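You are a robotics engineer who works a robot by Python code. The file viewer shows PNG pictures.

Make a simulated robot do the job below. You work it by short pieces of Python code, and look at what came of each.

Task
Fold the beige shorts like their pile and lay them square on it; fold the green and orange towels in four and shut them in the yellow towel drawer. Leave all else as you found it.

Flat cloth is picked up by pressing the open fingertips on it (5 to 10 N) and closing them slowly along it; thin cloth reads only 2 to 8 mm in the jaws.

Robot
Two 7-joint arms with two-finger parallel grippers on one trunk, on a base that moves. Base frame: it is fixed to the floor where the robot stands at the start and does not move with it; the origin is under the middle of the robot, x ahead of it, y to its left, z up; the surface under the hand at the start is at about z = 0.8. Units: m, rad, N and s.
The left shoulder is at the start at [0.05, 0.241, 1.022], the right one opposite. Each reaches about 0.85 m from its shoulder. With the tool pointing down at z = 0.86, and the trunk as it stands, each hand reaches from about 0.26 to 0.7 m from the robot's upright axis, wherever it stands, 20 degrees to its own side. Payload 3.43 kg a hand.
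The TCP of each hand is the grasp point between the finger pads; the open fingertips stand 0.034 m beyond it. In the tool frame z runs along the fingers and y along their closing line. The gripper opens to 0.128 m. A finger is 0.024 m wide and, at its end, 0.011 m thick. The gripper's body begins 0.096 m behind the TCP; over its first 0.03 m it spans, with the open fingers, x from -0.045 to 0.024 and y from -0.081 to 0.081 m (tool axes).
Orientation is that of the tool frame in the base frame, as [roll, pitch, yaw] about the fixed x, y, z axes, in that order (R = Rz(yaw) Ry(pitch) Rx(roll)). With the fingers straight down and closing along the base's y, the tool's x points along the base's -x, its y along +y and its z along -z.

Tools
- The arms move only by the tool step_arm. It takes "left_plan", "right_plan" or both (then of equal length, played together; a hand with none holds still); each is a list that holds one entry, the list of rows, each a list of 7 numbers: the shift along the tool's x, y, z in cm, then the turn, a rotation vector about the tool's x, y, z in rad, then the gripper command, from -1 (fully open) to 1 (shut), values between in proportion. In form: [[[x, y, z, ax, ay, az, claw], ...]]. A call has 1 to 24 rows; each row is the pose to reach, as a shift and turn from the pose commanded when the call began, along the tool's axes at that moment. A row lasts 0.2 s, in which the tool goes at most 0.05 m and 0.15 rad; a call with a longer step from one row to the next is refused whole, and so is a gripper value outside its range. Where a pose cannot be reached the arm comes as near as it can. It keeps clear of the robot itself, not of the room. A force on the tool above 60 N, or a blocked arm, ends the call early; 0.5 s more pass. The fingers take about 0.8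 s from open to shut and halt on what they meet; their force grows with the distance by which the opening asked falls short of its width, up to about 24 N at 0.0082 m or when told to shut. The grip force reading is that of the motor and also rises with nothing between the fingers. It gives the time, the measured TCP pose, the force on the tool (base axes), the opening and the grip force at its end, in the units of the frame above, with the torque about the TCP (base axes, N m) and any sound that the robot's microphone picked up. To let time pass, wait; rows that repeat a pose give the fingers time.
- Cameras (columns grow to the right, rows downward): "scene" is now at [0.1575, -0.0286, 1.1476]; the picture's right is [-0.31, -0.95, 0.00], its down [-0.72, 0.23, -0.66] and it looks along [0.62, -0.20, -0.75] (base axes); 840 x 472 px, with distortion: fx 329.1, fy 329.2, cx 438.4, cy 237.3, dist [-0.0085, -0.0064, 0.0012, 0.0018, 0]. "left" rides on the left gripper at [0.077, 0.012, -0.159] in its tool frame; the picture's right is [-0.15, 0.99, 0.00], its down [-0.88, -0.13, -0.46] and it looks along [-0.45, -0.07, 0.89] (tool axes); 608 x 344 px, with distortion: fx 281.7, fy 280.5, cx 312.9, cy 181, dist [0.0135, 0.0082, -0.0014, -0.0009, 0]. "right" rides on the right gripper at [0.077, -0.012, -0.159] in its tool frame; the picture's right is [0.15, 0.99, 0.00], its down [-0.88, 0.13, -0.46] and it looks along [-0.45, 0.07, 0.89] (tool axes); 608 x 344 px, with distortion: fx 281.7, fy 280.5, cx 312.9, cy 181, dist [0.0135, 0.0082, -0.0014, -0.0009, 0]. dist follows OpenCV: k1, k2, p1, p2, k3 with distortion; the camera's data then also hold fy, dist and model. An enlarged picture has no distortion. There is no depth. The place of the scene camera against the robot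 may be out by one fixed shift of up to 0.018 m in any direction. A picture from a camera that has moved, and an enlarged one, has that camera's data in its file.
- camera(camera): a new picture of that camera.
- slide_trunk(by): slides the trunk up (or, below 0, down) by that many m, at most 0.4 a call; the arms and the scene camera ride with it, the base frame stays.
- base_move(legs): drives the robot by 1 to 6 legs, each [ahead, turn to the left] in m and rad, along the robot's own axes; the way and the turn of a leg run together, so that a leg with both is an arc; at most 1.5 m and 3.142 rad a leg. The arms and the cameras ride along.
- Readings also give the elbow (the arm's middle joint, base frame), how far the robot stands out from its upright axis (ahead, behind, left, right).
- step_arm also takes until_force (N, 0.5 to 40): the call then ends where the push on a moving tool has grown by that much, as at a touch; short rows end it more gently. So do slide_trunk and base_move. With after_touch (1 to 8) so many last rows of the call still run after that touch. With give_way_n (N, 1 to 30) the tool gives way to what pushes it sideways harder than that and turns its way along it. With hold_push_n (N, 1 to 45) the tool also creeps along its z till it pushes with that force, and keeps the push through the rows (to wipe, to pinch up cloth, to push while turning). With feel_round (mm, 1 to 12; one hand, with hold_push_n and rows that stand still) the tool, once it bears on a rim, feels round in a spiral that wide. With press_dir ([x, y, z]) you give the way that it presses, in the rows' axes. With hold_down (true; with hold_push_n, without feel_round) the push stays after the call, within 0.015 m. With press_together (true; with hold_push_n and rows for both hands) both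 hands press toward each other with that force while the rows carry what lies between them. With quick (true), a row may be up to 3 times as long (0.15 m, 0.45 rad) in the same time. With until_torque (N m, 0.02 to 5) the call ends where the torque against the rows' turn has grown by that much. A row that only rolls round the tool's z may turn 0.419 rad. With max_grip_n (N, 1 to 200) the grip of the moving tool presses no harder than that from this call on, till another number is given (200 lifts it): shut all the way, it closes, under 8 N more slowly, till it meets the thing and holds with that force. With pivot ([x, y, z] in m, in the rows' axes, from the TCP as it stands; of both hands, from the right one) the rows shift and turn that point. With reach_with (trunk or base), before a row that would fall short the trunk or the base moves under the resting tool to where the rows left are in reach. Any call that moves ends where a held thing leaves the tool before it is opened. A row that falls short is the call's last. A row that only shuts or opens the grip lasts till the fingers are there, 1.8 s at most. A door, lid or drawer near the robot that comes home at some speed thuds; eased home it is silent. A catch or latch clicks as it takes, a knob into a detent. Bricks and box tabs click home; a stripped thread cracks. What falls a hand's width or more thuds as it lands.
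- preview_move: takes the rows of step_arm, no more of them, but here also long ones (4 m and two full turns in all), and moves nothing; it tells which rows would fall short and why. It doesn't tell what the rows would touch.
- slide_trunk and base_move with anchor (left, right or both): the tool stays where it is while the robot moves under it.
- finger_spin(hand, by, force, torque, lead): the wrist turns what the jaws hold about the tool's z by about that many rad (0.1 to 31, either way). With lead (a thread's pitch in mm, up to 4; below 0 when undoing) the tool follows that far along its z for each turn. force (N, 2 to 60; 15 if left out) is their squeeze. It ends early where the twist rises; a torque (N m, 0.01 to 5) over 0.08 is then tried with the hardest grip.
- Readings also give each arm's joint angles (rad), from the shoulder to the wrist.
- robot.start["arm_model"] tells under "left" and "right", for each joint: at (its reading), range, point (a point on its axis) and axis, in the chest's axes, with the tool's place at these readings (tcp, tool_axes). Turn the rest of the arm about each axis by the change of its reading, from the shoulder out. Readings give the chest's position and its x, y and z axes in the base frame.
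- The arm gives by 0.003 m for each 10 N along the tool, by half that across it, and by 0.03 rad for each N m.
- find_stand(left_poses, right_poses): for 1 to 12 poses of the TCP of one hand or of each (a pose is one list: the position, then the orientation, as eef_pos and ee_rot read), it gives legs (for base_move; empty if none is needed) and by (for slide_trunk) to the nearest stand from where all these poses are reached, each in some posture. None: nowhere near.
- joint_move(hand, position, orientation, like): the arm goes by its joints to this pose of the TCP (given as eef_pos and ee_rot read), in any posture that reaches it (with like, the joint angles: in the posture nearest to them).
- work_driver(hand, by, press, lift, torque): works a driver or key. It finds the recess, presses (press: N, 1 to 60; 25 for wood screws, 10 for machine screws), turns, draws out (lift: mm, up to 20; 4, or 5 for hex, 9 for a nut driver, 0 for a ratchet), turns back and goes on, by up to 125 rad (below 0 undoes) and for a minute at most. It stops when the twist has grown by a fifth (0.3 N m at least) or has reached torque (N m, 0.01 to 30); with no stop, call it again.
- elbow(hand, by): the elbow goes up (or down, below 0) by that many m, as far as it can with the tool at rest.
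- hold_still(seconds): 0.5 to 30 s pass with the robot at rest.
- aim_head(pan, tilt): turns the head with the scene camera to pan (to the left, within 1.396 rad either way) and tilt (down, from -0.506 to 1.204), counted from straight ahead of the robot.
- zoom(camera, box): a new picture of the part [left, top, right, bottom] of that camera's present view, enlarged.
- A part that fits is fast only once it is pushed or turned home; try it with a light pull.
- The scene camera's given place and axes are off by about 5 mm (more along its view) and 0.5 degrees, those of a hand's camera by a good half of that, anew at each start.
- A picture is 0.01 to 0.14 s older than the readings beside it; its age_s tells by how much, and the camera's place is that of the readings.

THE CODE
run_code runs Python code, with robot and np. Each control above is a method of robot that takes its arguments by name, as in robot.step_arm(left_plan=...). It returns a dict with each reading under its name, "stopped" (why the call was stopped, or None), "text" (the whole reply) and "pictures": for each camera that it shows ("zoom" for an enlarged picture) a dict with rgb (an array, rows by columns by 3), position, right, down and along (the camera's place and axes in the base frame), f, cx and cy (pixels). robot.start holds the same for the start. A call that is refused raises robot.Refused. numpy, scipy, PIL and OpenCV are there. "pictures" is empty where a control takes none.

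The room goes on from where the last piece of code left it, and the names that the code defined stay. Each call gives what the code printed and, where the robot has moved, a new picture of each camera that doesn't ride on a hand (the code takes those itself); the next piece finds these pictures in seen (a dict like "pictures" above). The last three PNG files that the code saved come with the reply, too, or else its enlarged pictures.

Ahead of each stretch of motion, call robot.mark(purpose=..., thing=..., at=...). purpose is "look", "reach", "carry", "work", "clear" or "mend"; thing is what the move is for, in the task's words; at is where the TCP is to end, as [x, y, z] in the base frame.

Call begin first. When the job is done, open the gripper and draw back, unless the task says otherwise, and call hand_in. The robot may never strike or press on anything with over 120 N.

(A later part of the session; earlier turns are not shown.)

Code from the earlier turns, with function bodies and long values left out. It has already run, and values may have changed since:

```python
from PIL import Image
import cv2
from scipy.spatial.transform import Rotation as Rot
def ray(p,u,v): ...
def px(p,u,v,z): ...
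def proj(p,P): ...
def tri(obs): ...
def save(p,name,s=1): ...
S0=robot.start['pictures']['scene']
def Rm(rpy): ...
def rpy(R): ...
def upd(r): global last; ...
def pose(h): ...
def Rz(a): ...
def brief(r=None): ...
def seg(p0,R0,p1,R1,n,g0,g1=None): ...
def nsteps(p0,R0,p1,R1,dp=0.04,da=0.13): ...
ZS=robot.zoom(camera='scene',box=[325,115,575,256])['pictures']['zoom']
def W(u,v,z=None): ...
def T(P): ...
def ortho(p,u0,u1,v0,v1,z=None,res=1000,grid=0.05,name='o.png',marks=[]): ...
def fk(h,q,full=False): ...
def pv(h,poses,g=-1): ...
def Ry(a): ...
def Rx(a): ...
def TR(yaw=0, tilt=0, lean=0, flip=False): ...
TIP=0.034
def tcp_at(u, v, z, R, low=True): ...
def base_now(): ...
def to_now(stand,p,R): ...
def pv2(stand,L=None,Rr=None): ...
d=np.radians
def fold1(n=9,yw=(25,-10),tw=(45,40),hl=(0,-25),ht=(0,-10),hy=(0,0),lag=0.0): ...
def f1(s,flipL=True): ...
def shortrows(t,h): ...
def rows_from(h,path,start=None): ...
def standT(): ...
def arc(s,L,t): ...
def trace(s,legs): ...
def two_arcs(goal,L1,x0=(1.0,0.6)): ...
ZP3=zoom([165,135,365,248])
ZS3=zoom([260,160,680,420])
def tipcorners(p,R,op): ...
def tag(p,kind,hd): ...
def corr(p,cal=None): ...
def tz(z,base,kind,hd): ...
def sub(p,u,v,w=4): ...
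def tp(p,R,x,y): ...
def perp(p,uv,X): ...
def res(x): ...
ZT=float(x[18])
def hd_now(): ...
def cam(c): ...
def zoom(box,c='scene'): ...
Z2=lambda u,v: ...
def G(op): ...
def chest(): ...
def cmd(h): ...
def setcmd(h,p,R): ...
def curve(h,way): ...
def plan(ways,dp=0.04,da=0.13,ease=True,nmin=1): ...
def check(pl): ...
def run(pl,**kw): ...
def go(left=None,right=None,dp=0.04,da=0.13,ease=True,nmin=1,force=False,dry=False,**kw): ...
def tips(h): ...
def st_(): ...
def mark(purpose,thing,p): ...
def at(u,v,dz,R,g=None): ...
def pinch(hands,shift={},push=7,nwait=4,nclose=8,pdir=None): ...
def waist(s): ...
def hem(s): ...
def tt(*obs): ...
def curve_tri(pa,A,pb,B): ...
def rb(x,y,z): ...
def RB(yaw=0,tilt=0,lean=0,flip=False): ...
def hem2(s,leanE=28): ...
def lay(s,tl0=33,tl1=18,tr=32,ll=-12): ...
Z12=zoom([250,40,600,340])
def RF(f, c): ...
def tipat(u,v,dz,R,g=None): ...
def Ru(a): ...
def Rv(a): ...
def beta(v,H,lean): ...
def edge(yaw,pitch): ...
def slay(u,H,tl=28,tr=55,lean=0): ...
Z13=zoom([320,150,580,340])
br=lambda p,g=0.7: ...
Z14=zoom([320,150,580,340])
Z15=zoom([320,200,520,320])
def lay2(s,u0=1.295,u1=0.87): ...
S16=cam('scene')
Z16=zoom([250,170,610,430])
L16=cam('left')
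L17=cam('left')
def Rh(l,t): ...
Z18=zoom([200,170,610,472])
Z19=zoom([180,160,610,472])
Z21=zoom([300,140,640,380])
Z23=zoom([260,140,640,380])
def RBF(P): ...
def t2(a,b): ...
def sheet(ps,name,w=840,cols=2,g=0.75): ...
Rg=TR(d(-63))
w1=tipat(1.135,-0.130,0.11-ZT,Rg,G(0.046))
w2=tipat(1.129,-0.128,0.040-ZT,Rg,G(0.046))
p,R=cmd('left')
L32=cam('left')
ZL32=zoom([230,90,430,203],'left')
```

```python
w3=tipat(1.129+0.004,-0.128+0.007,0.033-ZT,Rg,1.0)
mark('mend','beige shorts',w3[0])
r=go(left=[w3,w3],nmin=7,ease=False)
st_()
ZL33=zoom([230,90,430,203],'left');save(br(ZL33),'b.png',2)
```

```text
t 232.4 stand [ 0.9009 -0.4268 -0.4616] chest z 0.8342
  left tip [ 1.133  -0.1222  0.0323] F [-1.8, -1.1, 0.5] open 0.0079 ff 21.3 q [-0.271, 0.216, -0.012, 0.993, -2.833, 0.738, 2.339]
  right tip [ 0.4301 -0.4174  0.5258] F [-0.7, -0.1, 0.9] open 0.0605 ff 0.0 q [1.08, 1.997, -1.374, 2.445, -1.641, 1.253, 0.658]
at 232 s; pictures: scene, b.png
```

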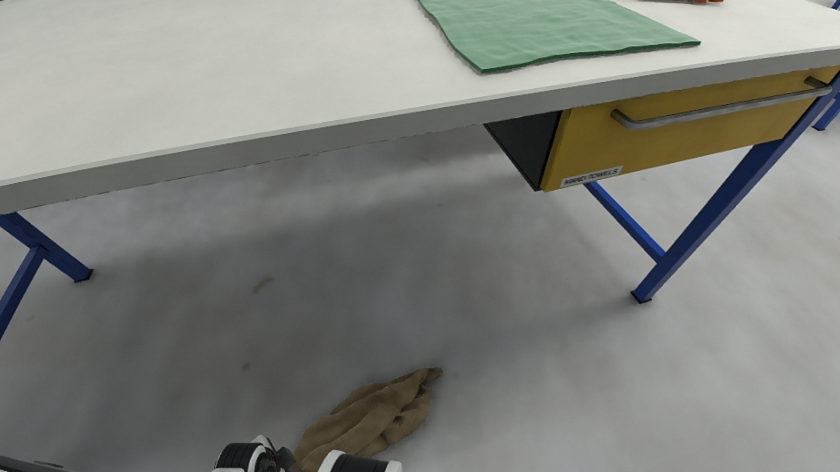

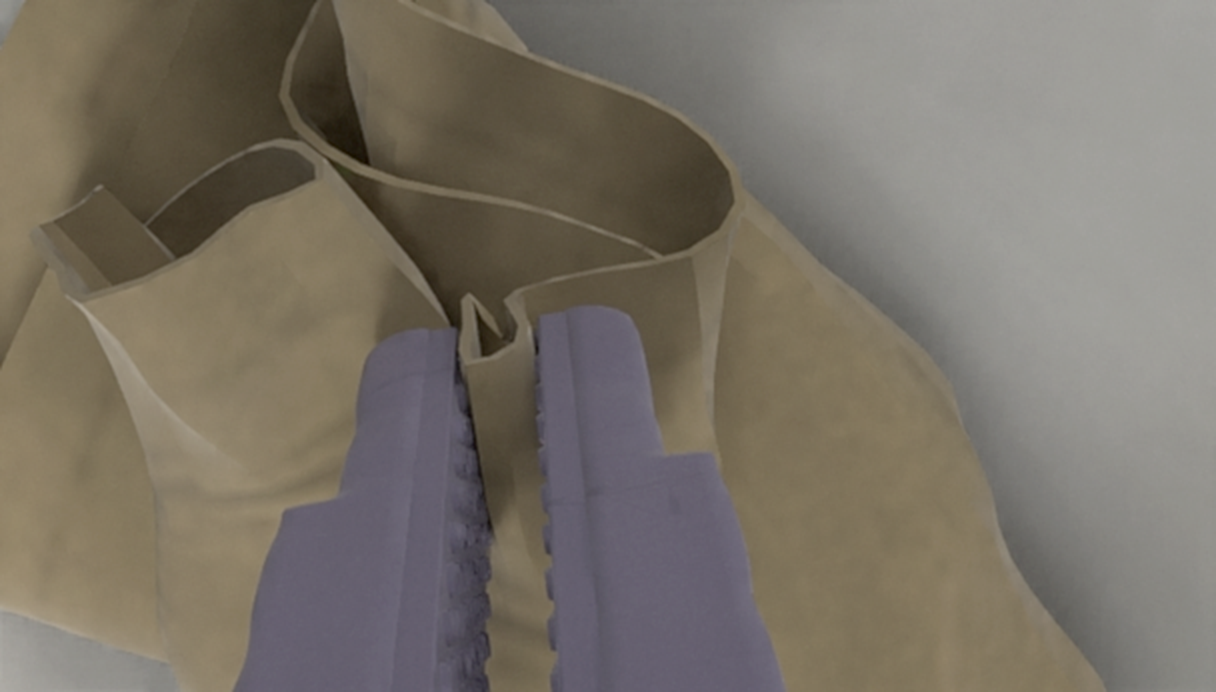

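```python
p,R=cmd('left')
mark('mend','beige shorts',p+[0,0,0.39])
r=upd(robot.slide_trunk(by=0.39));print(r['stopped']);st_()
L34=cam('left');save(br(L34),'a.png',2)
print([l for l in r['text'].split('\n') if 'elbow' in l or 'stands out' in l or 'trunk' in l])
```

```text
None
t 237.8 stand [ 0.9009 -0.4268 -0.4616] chest z 1.2233
  left tip [ 1.1324 -0.1217  0.4211] F [0.1, -0.8, -3.1] open 0.0074 ff 19.9 q [-0.269, 0.22, -0.019, 0.991, -2.831, 0.738, 2.344]
  right tip [ 0.4297 -0.417   0.9152] F [-0.7, 0.5, 1.4] open 0.0605 ff 0.1 q [1.079, 1.997, -1.37, 2.445, -1.639, 1.253, 0.658]
['left_elbow: [0.547, 0.774, 0.926]', 'right_elbow: [-0.105, 0.243, 1.279]', 'trunk travel left (down, up): [-0.395, 0.006]', 'stands out: [0.32, 0.28, 0.42, 0.59]']
at 238 s; pictures: scene, a.png
```

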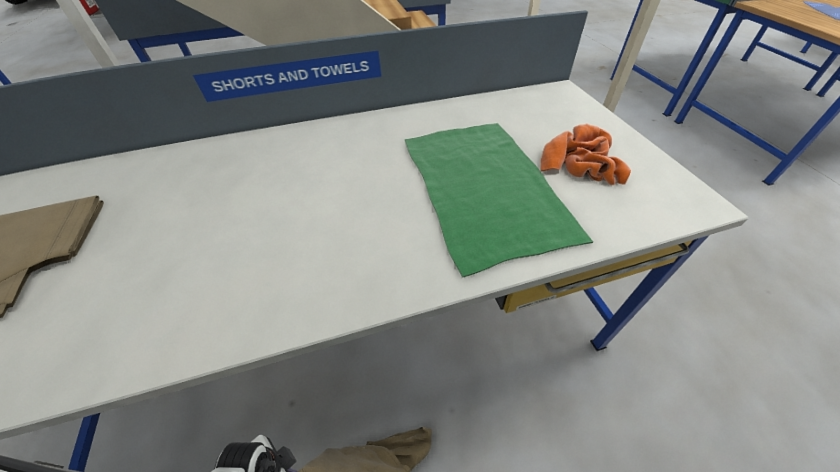

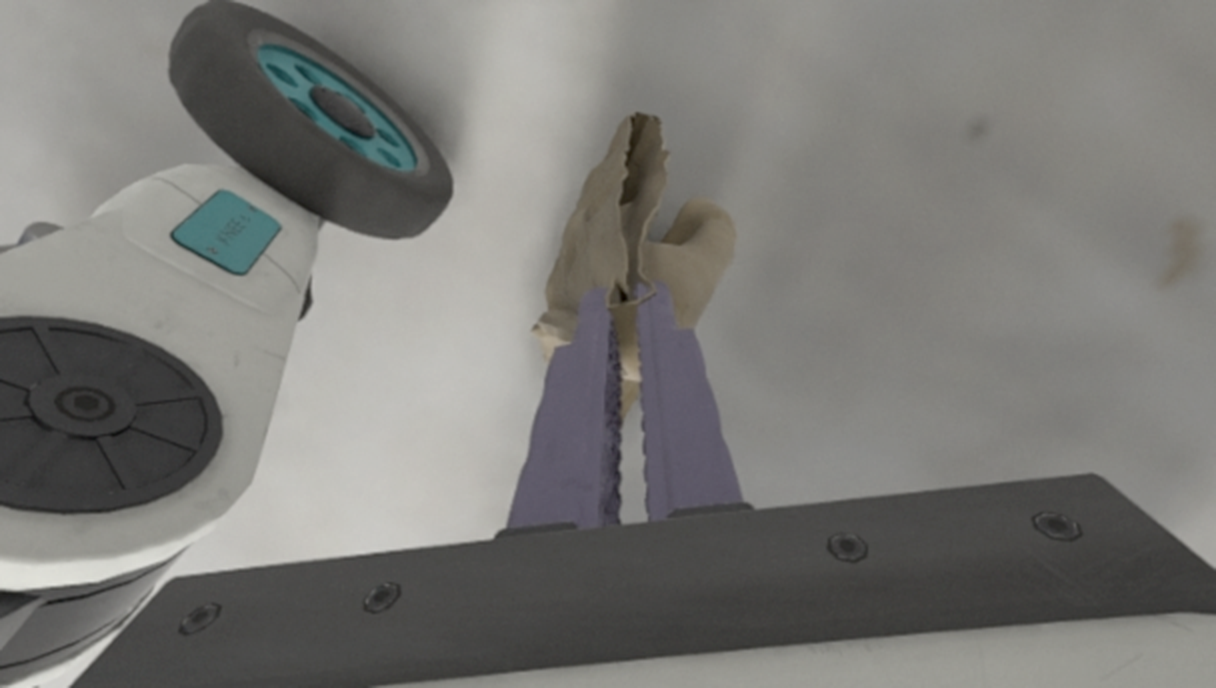

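```python
def rel(h):
    p,R=pose(h);b,hd=base_now();return Rz(-hd)@(p+R[:,2]*TIP-b)
def rtip(x,y,z,R,g=None): return (rb(x,y,z)-R[:,2]*TIP,R,g)
print(rel('left'),rel('right'))
p,R=pose('left');print(Rz(-hd_now())@R)
p,R=pose('right');print(Rz(-hd_now())@R)
# candidate path (robot relative)
WL=[rtip(0.22,0.34,0.55,RB(d(-36+55),0),1),rtip(0.28,0.32,0.72,RB(d(-90),d(15),flip=True),1),rtip(0.33,0.22,0.98,RB(d(-65),d(45),flip=True),1),rtip(0.33,0.08,1.25,RB(d(-70),d(60),flip=True),1)]
go(left=WL,dry=True)
```

```text
[0.1699 0.3433 0.4211] [ 0.2189 -0.4176  0.9152]
[[-0.8035  0.5953 -0.0026]
 [ 0.5953  0.8035 -0.0001]
 [ 0.002  -0.0016 -1.    ]]
[[ 0.9849 -0.1731  0.0032]
 [-0.1731 -0.9849  0.001 ]
 [ 0.003  -0.0016 -1.    ]]
39 rows: left hand would fall short: row 6, 7, 8, 9, 10, 11, 12, 13, 14, 15, 16, 17, 18, 19, 20, 21, 22, 23, 24 (row 6: joint 5, 7 at its end (1 is at the shoulder); short by 0.008 m and 0.052 rad; another posture of the arm reaches the last pose; with reach_with the robot looks for a place from which the rows are in reach)
at 239 s; pictures: scene
```

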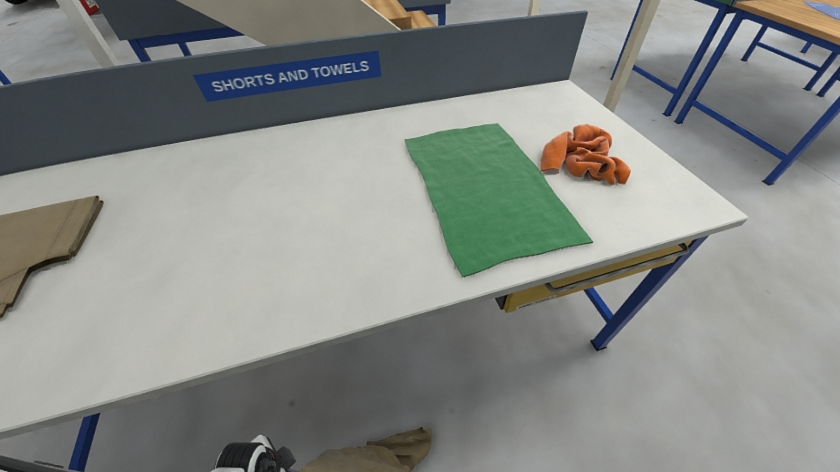

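```python
def WLf(): return [rtip(0.24,0.34,0.55,RB(d(-100),0),1),rtip(0.32,0.31,0.74,RB(d(10),d(15),flip=True),1),rtip(0.35,0.21,0.99,RB(d(-40),d(42),flip=True),1),rtip(0.34,0.08,1.25,RB(d(-70),d(60),flip=True),1)]
go(left=WLf(),dry=True)
print(robot.start['arm_model']['left'])
```

```text
40 rows: left hand would fall short: row 16, 17, 18, 19, 20, 21, 22, 23, 24 (row 16: joint 4 at its end (1 is at the shoulder); short by 0.025 m and 0.087 rad; another posture of the arm reaches the last pose; with reach_with the robot looks for a place from which the rows are in reach)
{'at': [1.73154, 0.34313, -1.7174, 1.44251, -1.40883, 1.49889, -2.05931], 'range': [[-1.15192, 2.96706], [-0.40143, 2.56563], [-2.56563, 2.56563], [0.03491, 2.51327], [-2.86234, 2.86234], [-2.00713, 2.00713], [-3.00197, 3.00197]], 'point': [[0.05, 0.1767, 0.0], [0.05, 0.2411, 0.0], [0.1364, 0.2724, 0.014], [0.3452, 0.3268, 0.0449], [0.4077, 0.2513, 0.0413], [0.5032, 0.0716, 0.0268], [0.5032, 0.0716, -0.0282]], 'axis': [[0.0, -1.0, 0.0], [-0.16, 0.0, 0.9871], [-0.9296, -0.3365, -0.1507], [0.1098, 0.1376, -0.9844], [-0.4681, 0.8808, 0.0709], [0.8831, 0.4692, 0.0002], [-0.0006, 0.0006, 1.0]], 'slides': [False, False, False, False, False, False, False], 'tcp': [0.5033, 0.0715, -0.2092], 'tool_axes': [[-1.0, 0.0, -0.0006], [0.0, 1.0, -0.0006], [0.0006, -0.0006, -1.0]]}
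at 239 s; pictures: scene
```

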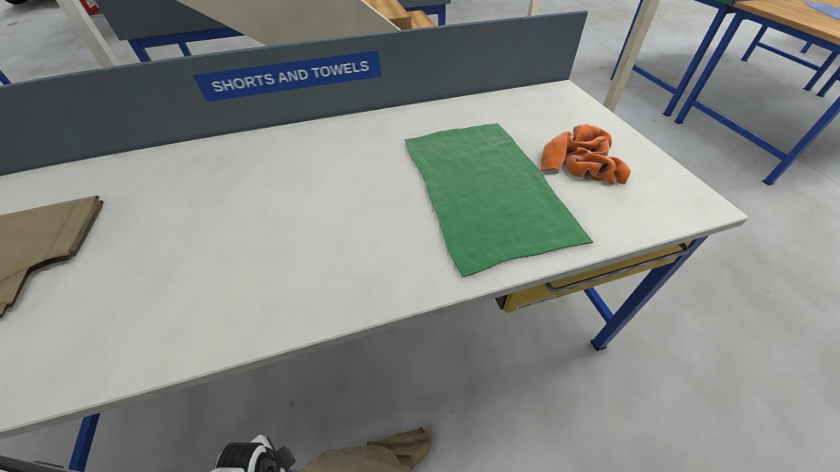

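```python
def WLf(): return [rtip(0.26,0.35,0.55,RB(d(-100),0),1),rtip(0.38,0.35,0.74,RB(d(10),d(15),flip=True),1),rtip(0.45,0.28,0.99,RB(d(-40),d(42),flip=True),1),rtip(0.42,0.10,1.25,RB(d(-70),d(60),flip=True),1)]
go(left=WLf(),dry=True)
print(arc(standT(),-0.12,d(33)))
```

```text
41 rows: every row is in reach
[ 0.9213 -0.5434  0.1143]
at 239 s; pictures: scene
```

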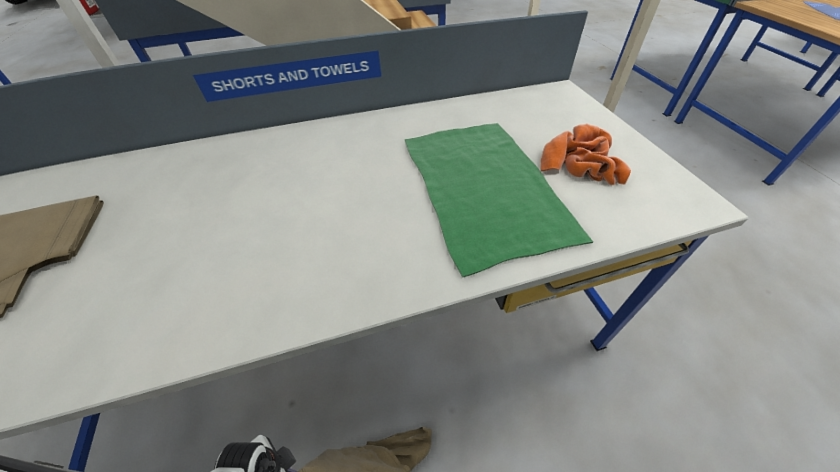

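```python
mark('mend','beige shorts',W(1.3,-0.4,0.45))
r=upd(robot.base_move(legs=[[-0.12,float(d(33))]]));print(r['stopped']);st_()
Rr0=cmd('right')[1]
WR=[rtip(0.23,-0.41,0.915,RB(d(-5),d(5),flip=True),G(0.06)),rtip(0.27,-0.38,0.915,RB(d(15),d(20),flip=True),G(0.06)),rtip(0.33,-0.31,0.92,RB(d(40),d(45),flip=True),G(0.06)),rtip(0.36,-0.22,0.93,RB(d(62),d(72),flip=True),G(0.06))]
go(left=WLf(),right=WR,dry=True)
L35=cam('left');save(br(L35),'a.png',1.5)
```

```text
None
t 241.1 stand [ 0.9197 -0.5426  0.1084] chest z 1.2233
  left tip [ 1.2824 -0.4132  0.4224] F [0.1, -1.5, -3.4] open 0.0077 ff 21.0 q [-0.274, 0.222, -0.017, 1.0, -2.831, 0.742, 2.346]
  right tip [ 0.5313 -0.282   0.9161] F [-1.2, 0.4, 1.0] open 0.0605 ff 0.1 q [1.079, 1.998, -1.367, 2.445, -1.635, 1.255, 0.658]
41 rows: right hand would fall short: row 10, 11, 12, 13, 14 (row 10: joint 4 at its end (1 is at the shoulder); short by 0.004 m and 0.052 rad; another posture of the arm reaches the last pose; with reach_with the robot looks for a place from which the rows are in reach)
at 241 s; pictures: scene, a.png
```

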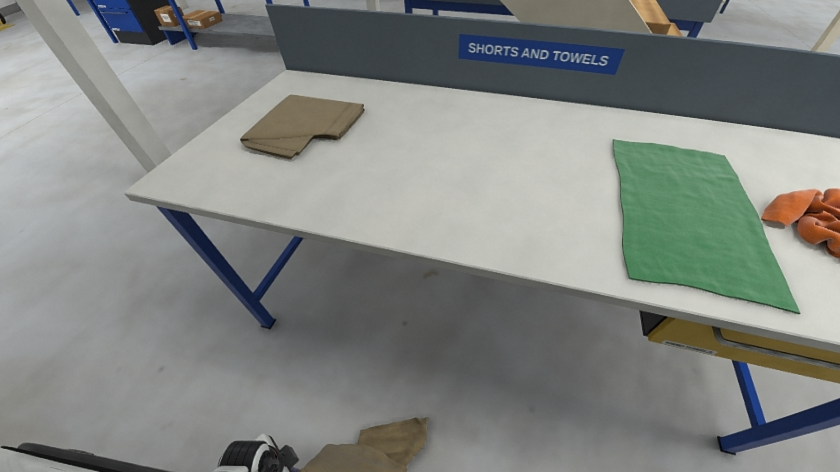

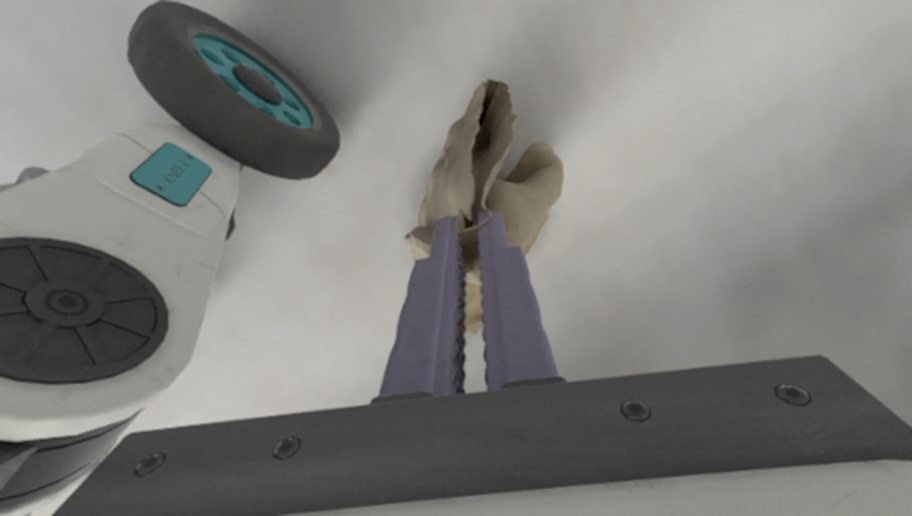

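```python
WR=[rtip(0.25,-0.41,0.91,RB(d(-5),d(4),flip=True),G(0.06)),rtip(0.31,-0.38,0.90,RB(d(18),d(18),flip=True),G(0.06)),rtip(0.36,-0.31,0.90,RB(d(45),d(45),flip=True),G(0.06)),rtip(0.37,-0.22,0.92,RB(d(64),d(72),flip=True),G(0.06))]
WL=WLf()
mark('mend','beige shorts',WL[-1][0])
r=go(left=WL,right=WR)
st_()
S36=cam('scene');R36=cam('right');L36=cam('left');save(br(R36),'a.png',1.5);save(br(L36),'b.png',1.5)
```

```text
t 250.4 stand [ 0.9198 -0.5428  0.1084] chest z 1.2242
  left tip [ 1.0703 -0.1384  1.2397] F [1.2, -2.3, -3.4] open 0.0041 ff 24.5 q [1.133, 0.902, -0.384, 2.079, -1.272, 1.382, -0.089]
  right tip [ 0.7367 -0.153   0.908 ] F [-1.7, 3.9, -0.9] open 0.0605 ff 0.1 q [1.534, 1.581, -2.346, 1.972, 0.141, 0.637, -2.398]
at 250 s; pictures: scene, a.png, b.png
```

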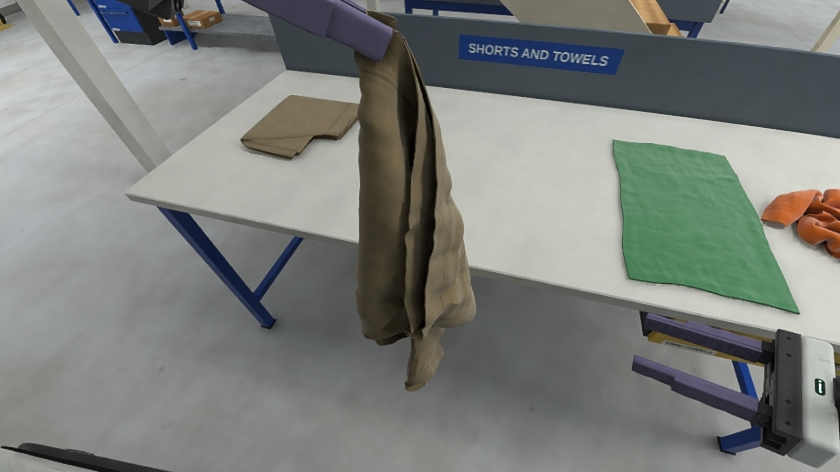

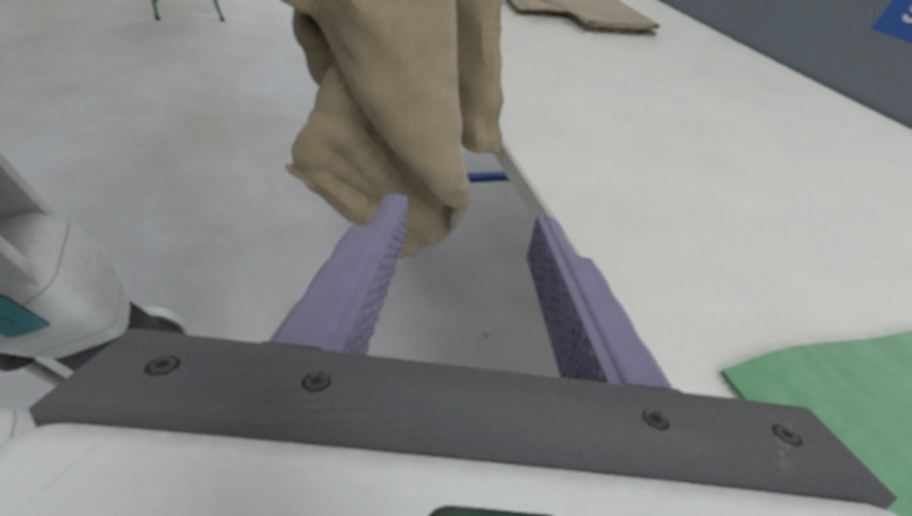

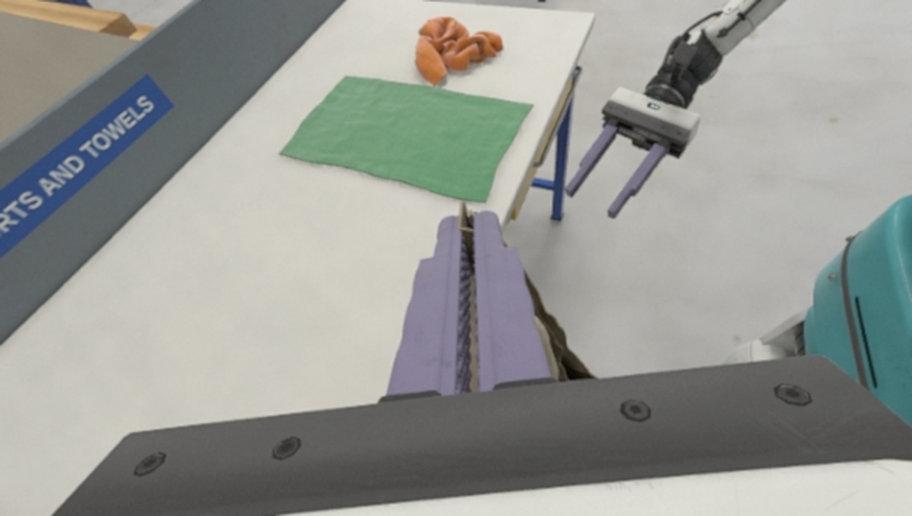

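```python
Z36=zoom([290,230,560,400]);Z36b=zoom([250,0,560,200]);ZR36=zoom([150,0,400,180],'right')
save(br(Z36,0.6),'a.png',1.5);save(br(Z36b,0.6),'b.png',1.5);save(br(ZR36),'c.png',2)
```

```text
at 254 s; pictures: a.png, b.png, c.png
```

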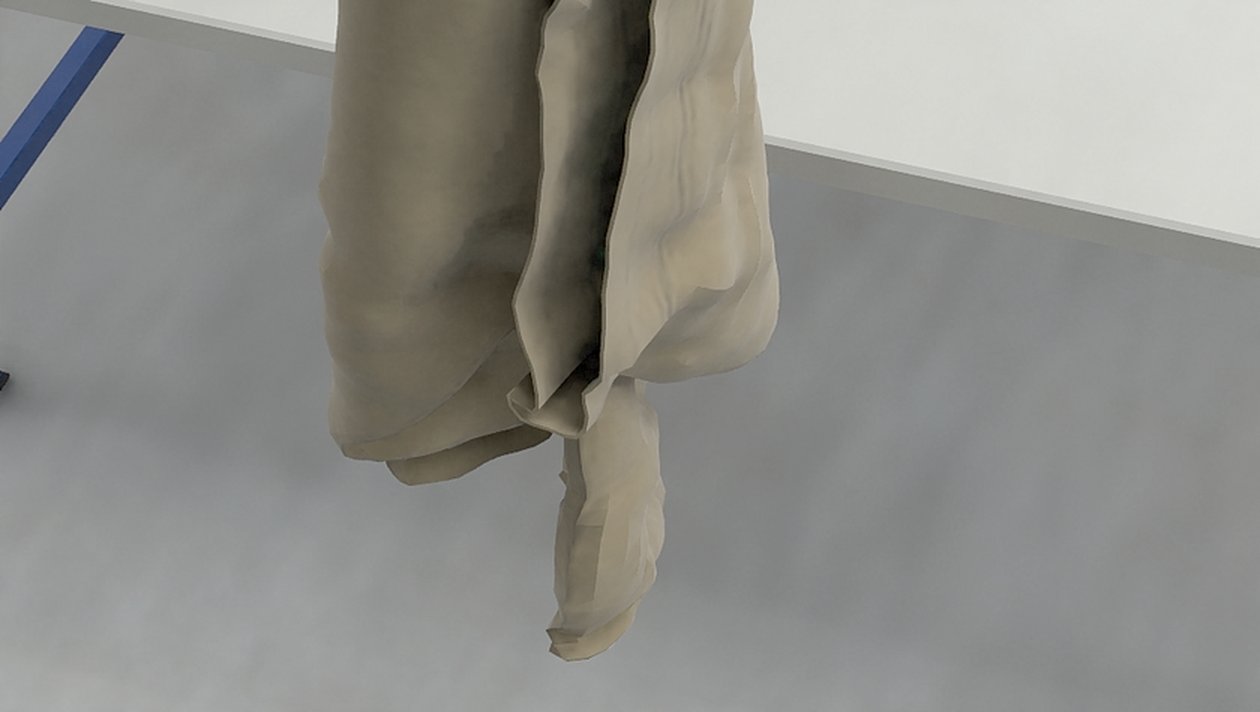

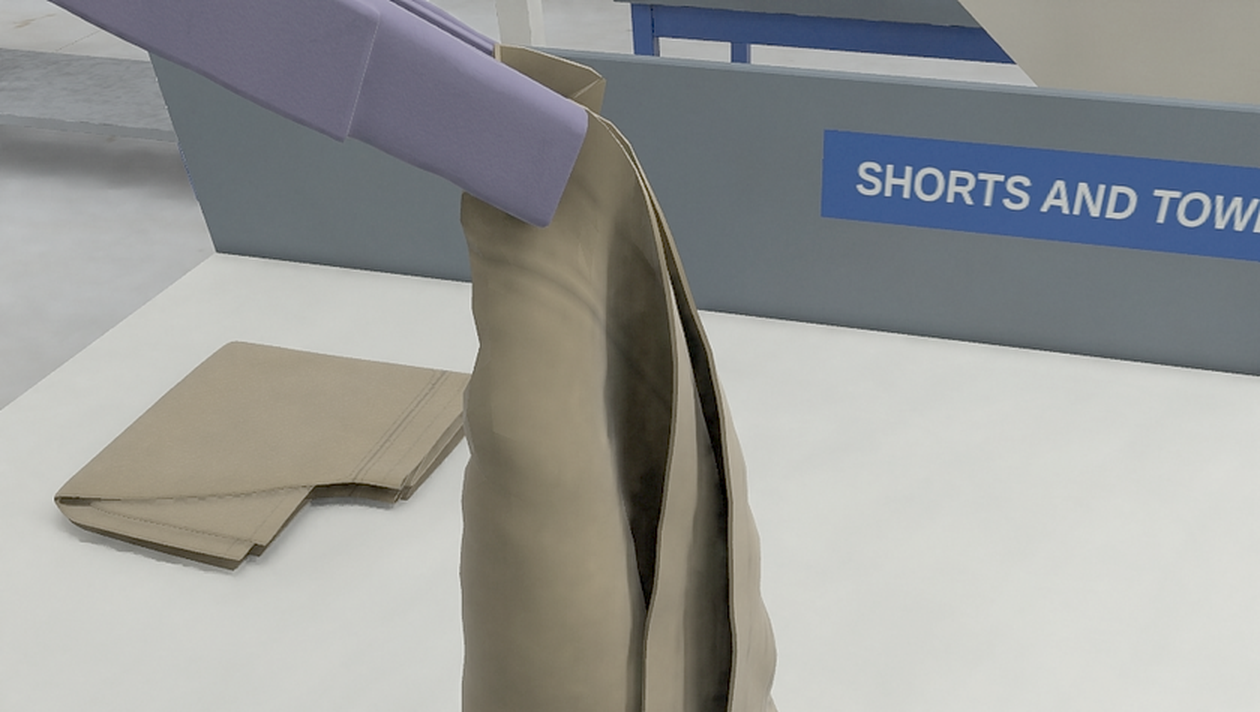

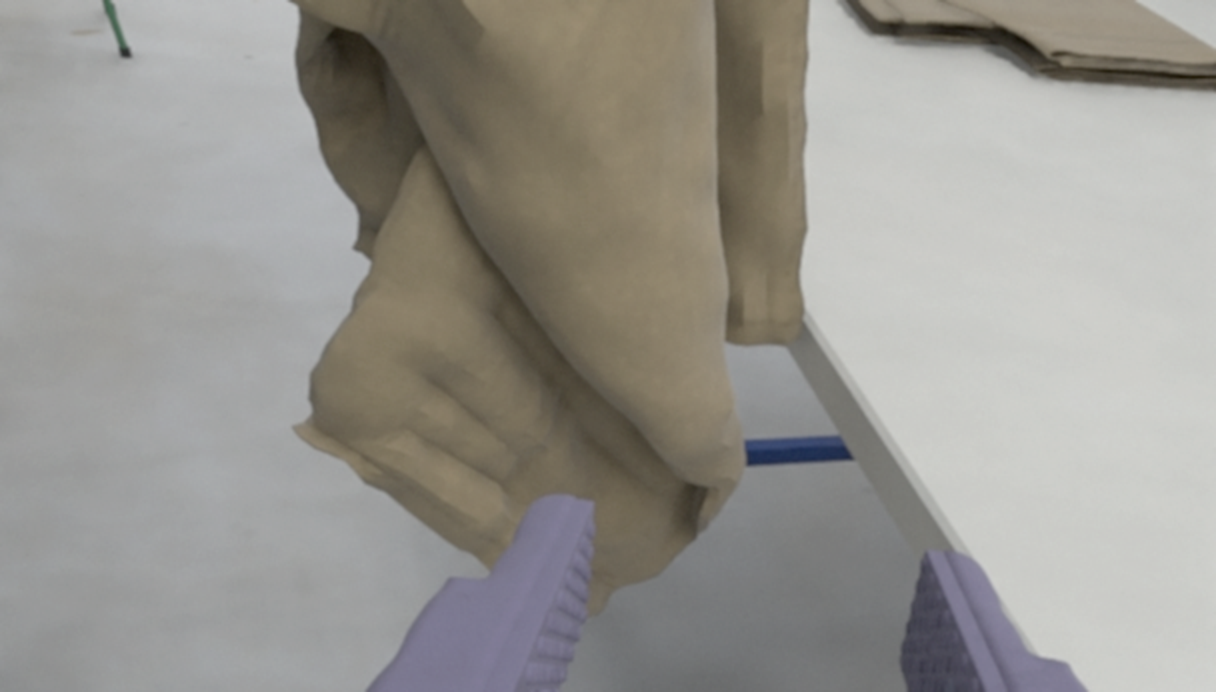

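```python
Z37=zoom([340,150,520,290]);R37=cam('right');Z37b=zoom([360,280,500,370])
save(br(Z37,0.55),'a.png',1.5);save(br(R37),'b.png',2);save(br(Z37b,0.55),'c.png',1.5)
A_=W(*tips('left'))
o,dv=ray(Z37b,*[420,236])
for z in [0.85,0.87,0.89]: print(z,T(px(Z36,520/1.5,405/1.5,z)),T(px(Z36,578/1.5,435/1.5,z)), np.linalg.norm(px(Z36,520/1.5,405/1.5,z)-A_))
```

```text
0.85 [ 1.0809 -0.1838  0.85  ] [ 1.0557 -0.1897  0.85  ] 0.3924835525500039
0.87 [ 1.0759 -0.1924  0.87  ] [ 1.0516 -0.198   0.87  ] 0.3736618889326722
0.89 [ 1.0708 -0.2009  0.89  ] [ 1.0476 -0.2063  0.89  ] 0.3552482005283209
at 257 s; pictures: a.png, b.png, c.png
```

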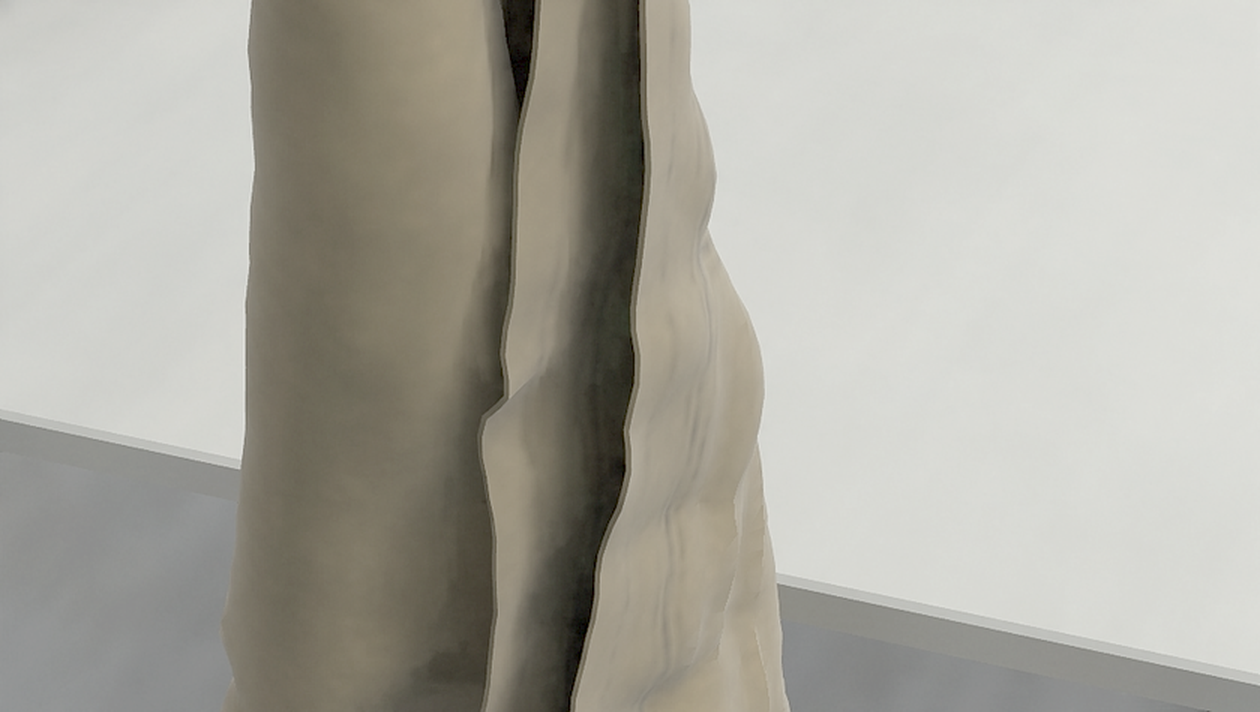

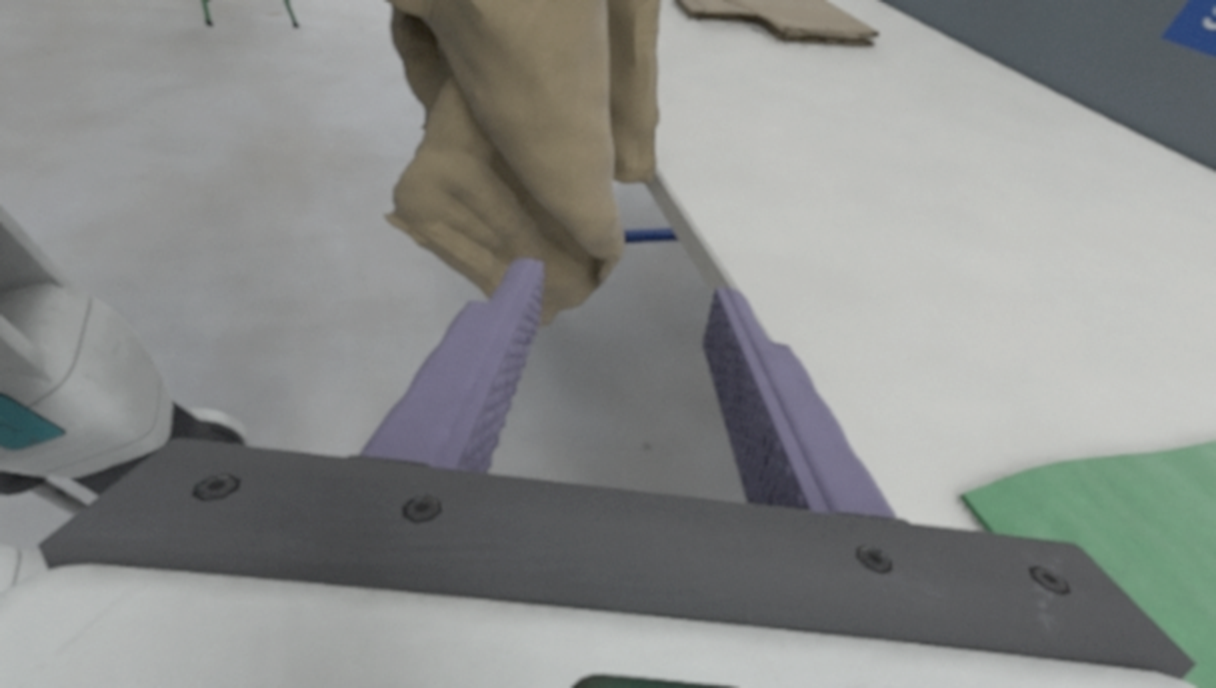

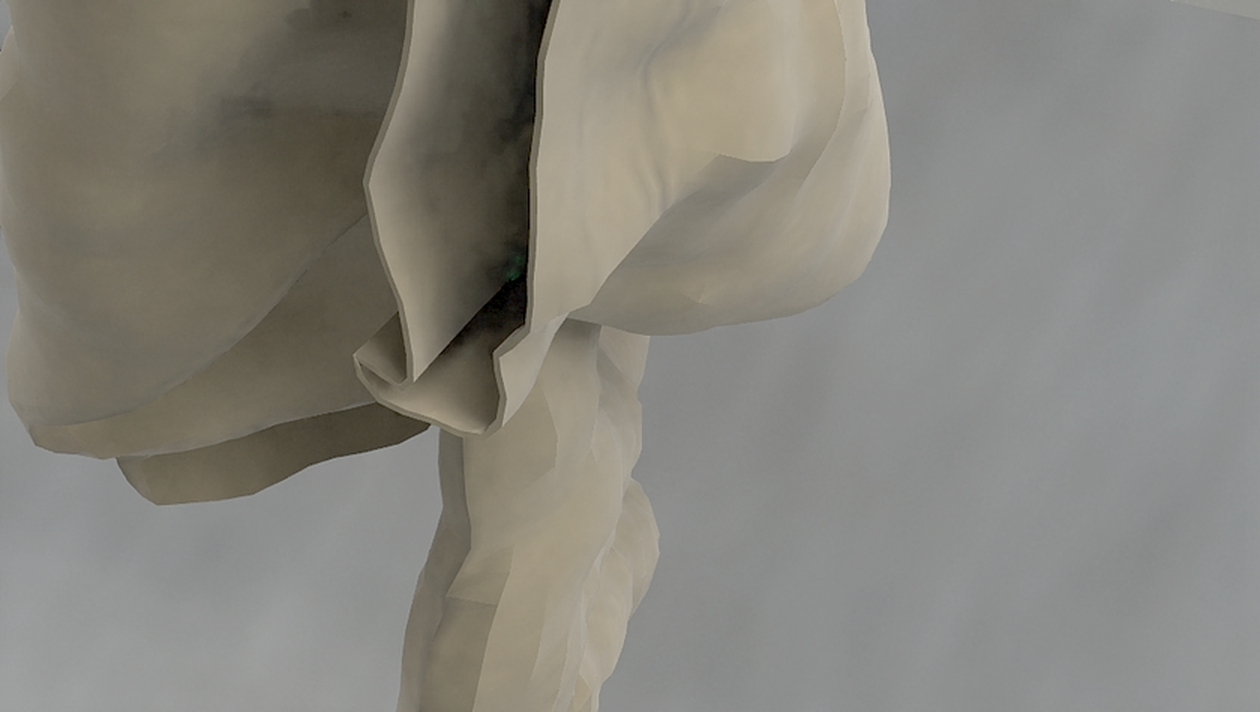

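```python
tt((Z36,578/1.5,435/1.5),(R37,391/2,2/2))
for z in [1.1,1.06,1.03,1.0]: print(z,proj(S36,W(1.05,-0.15,z)))
Z38=zoom([380,130,520,230])
im=Z38['rgb'].astype(float).mean(2);hp=im-cv2.GaussianBlur(im,(0,0),8)
save(br(Z38,0.6),'a.png',1.5);save(np.clip(128+hp*14,0,255).astype(np.uint8),'b.png',1.5)
```

```text
[ 1.0403 -0.2204  0.1282] [0.0013 0.0013]
1.1 [[413.4157 201.2551]]
1.06 [[415.5216 226.5305]]
1.03 [[416.9008 243.027 ]]
1.0 [[418.1377 257.7832]]
at 257 s; pictures: a.png, b.png
```

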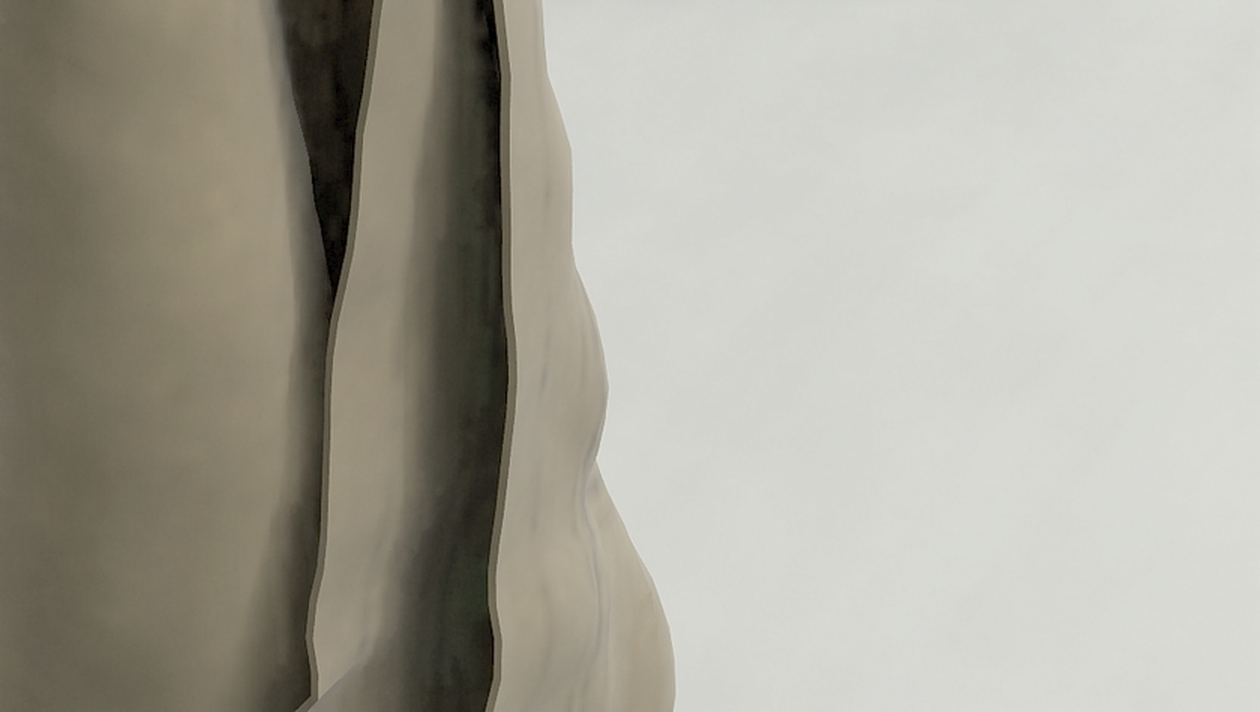

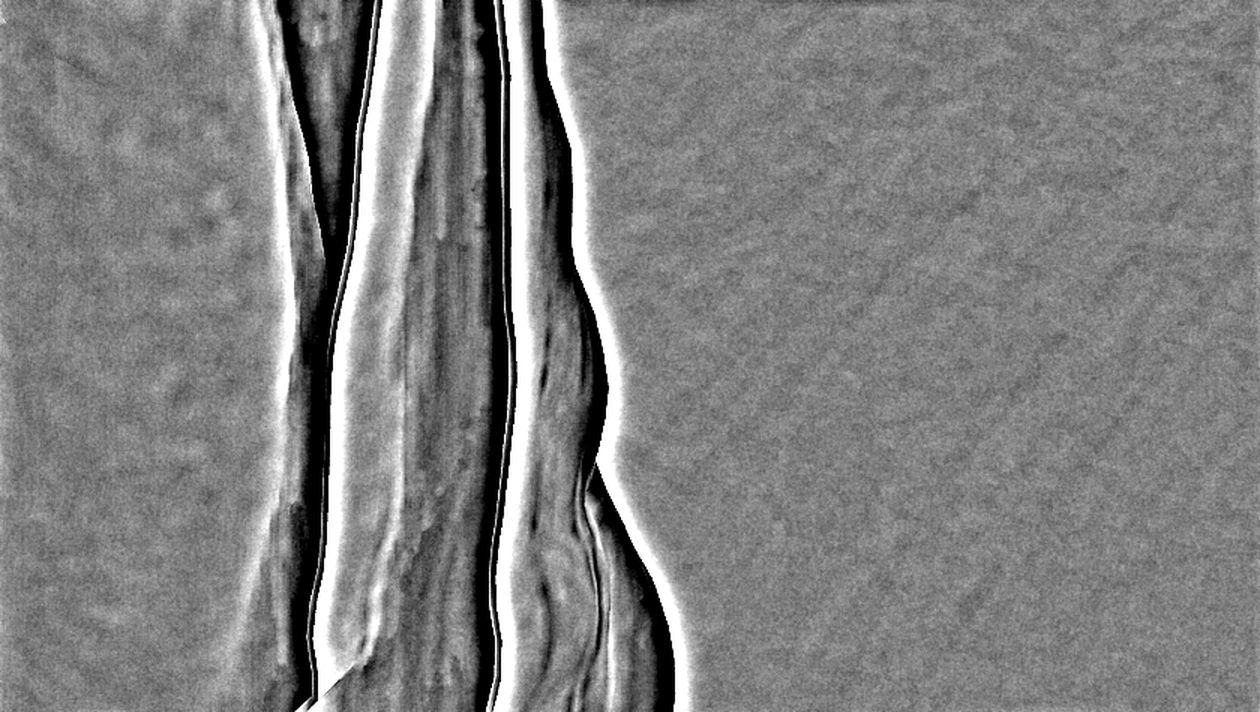

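```python
Z39=zoom([385,205,525,285])
im=Z39['rgb'].astype(float).mean(2);hp=im-cv2.GaussianBlur(im,(0,0),6)
save(br(Z39,0.7),'a.png',1.5);save(np.clip(128+hp*14,0,255).astype(np.uint8),'b.png',1.5)
sheet([S16,Z16,L16,L17],'c.png')
```

```text
at 257 s; pictures: a.png, b.png, c.png
```

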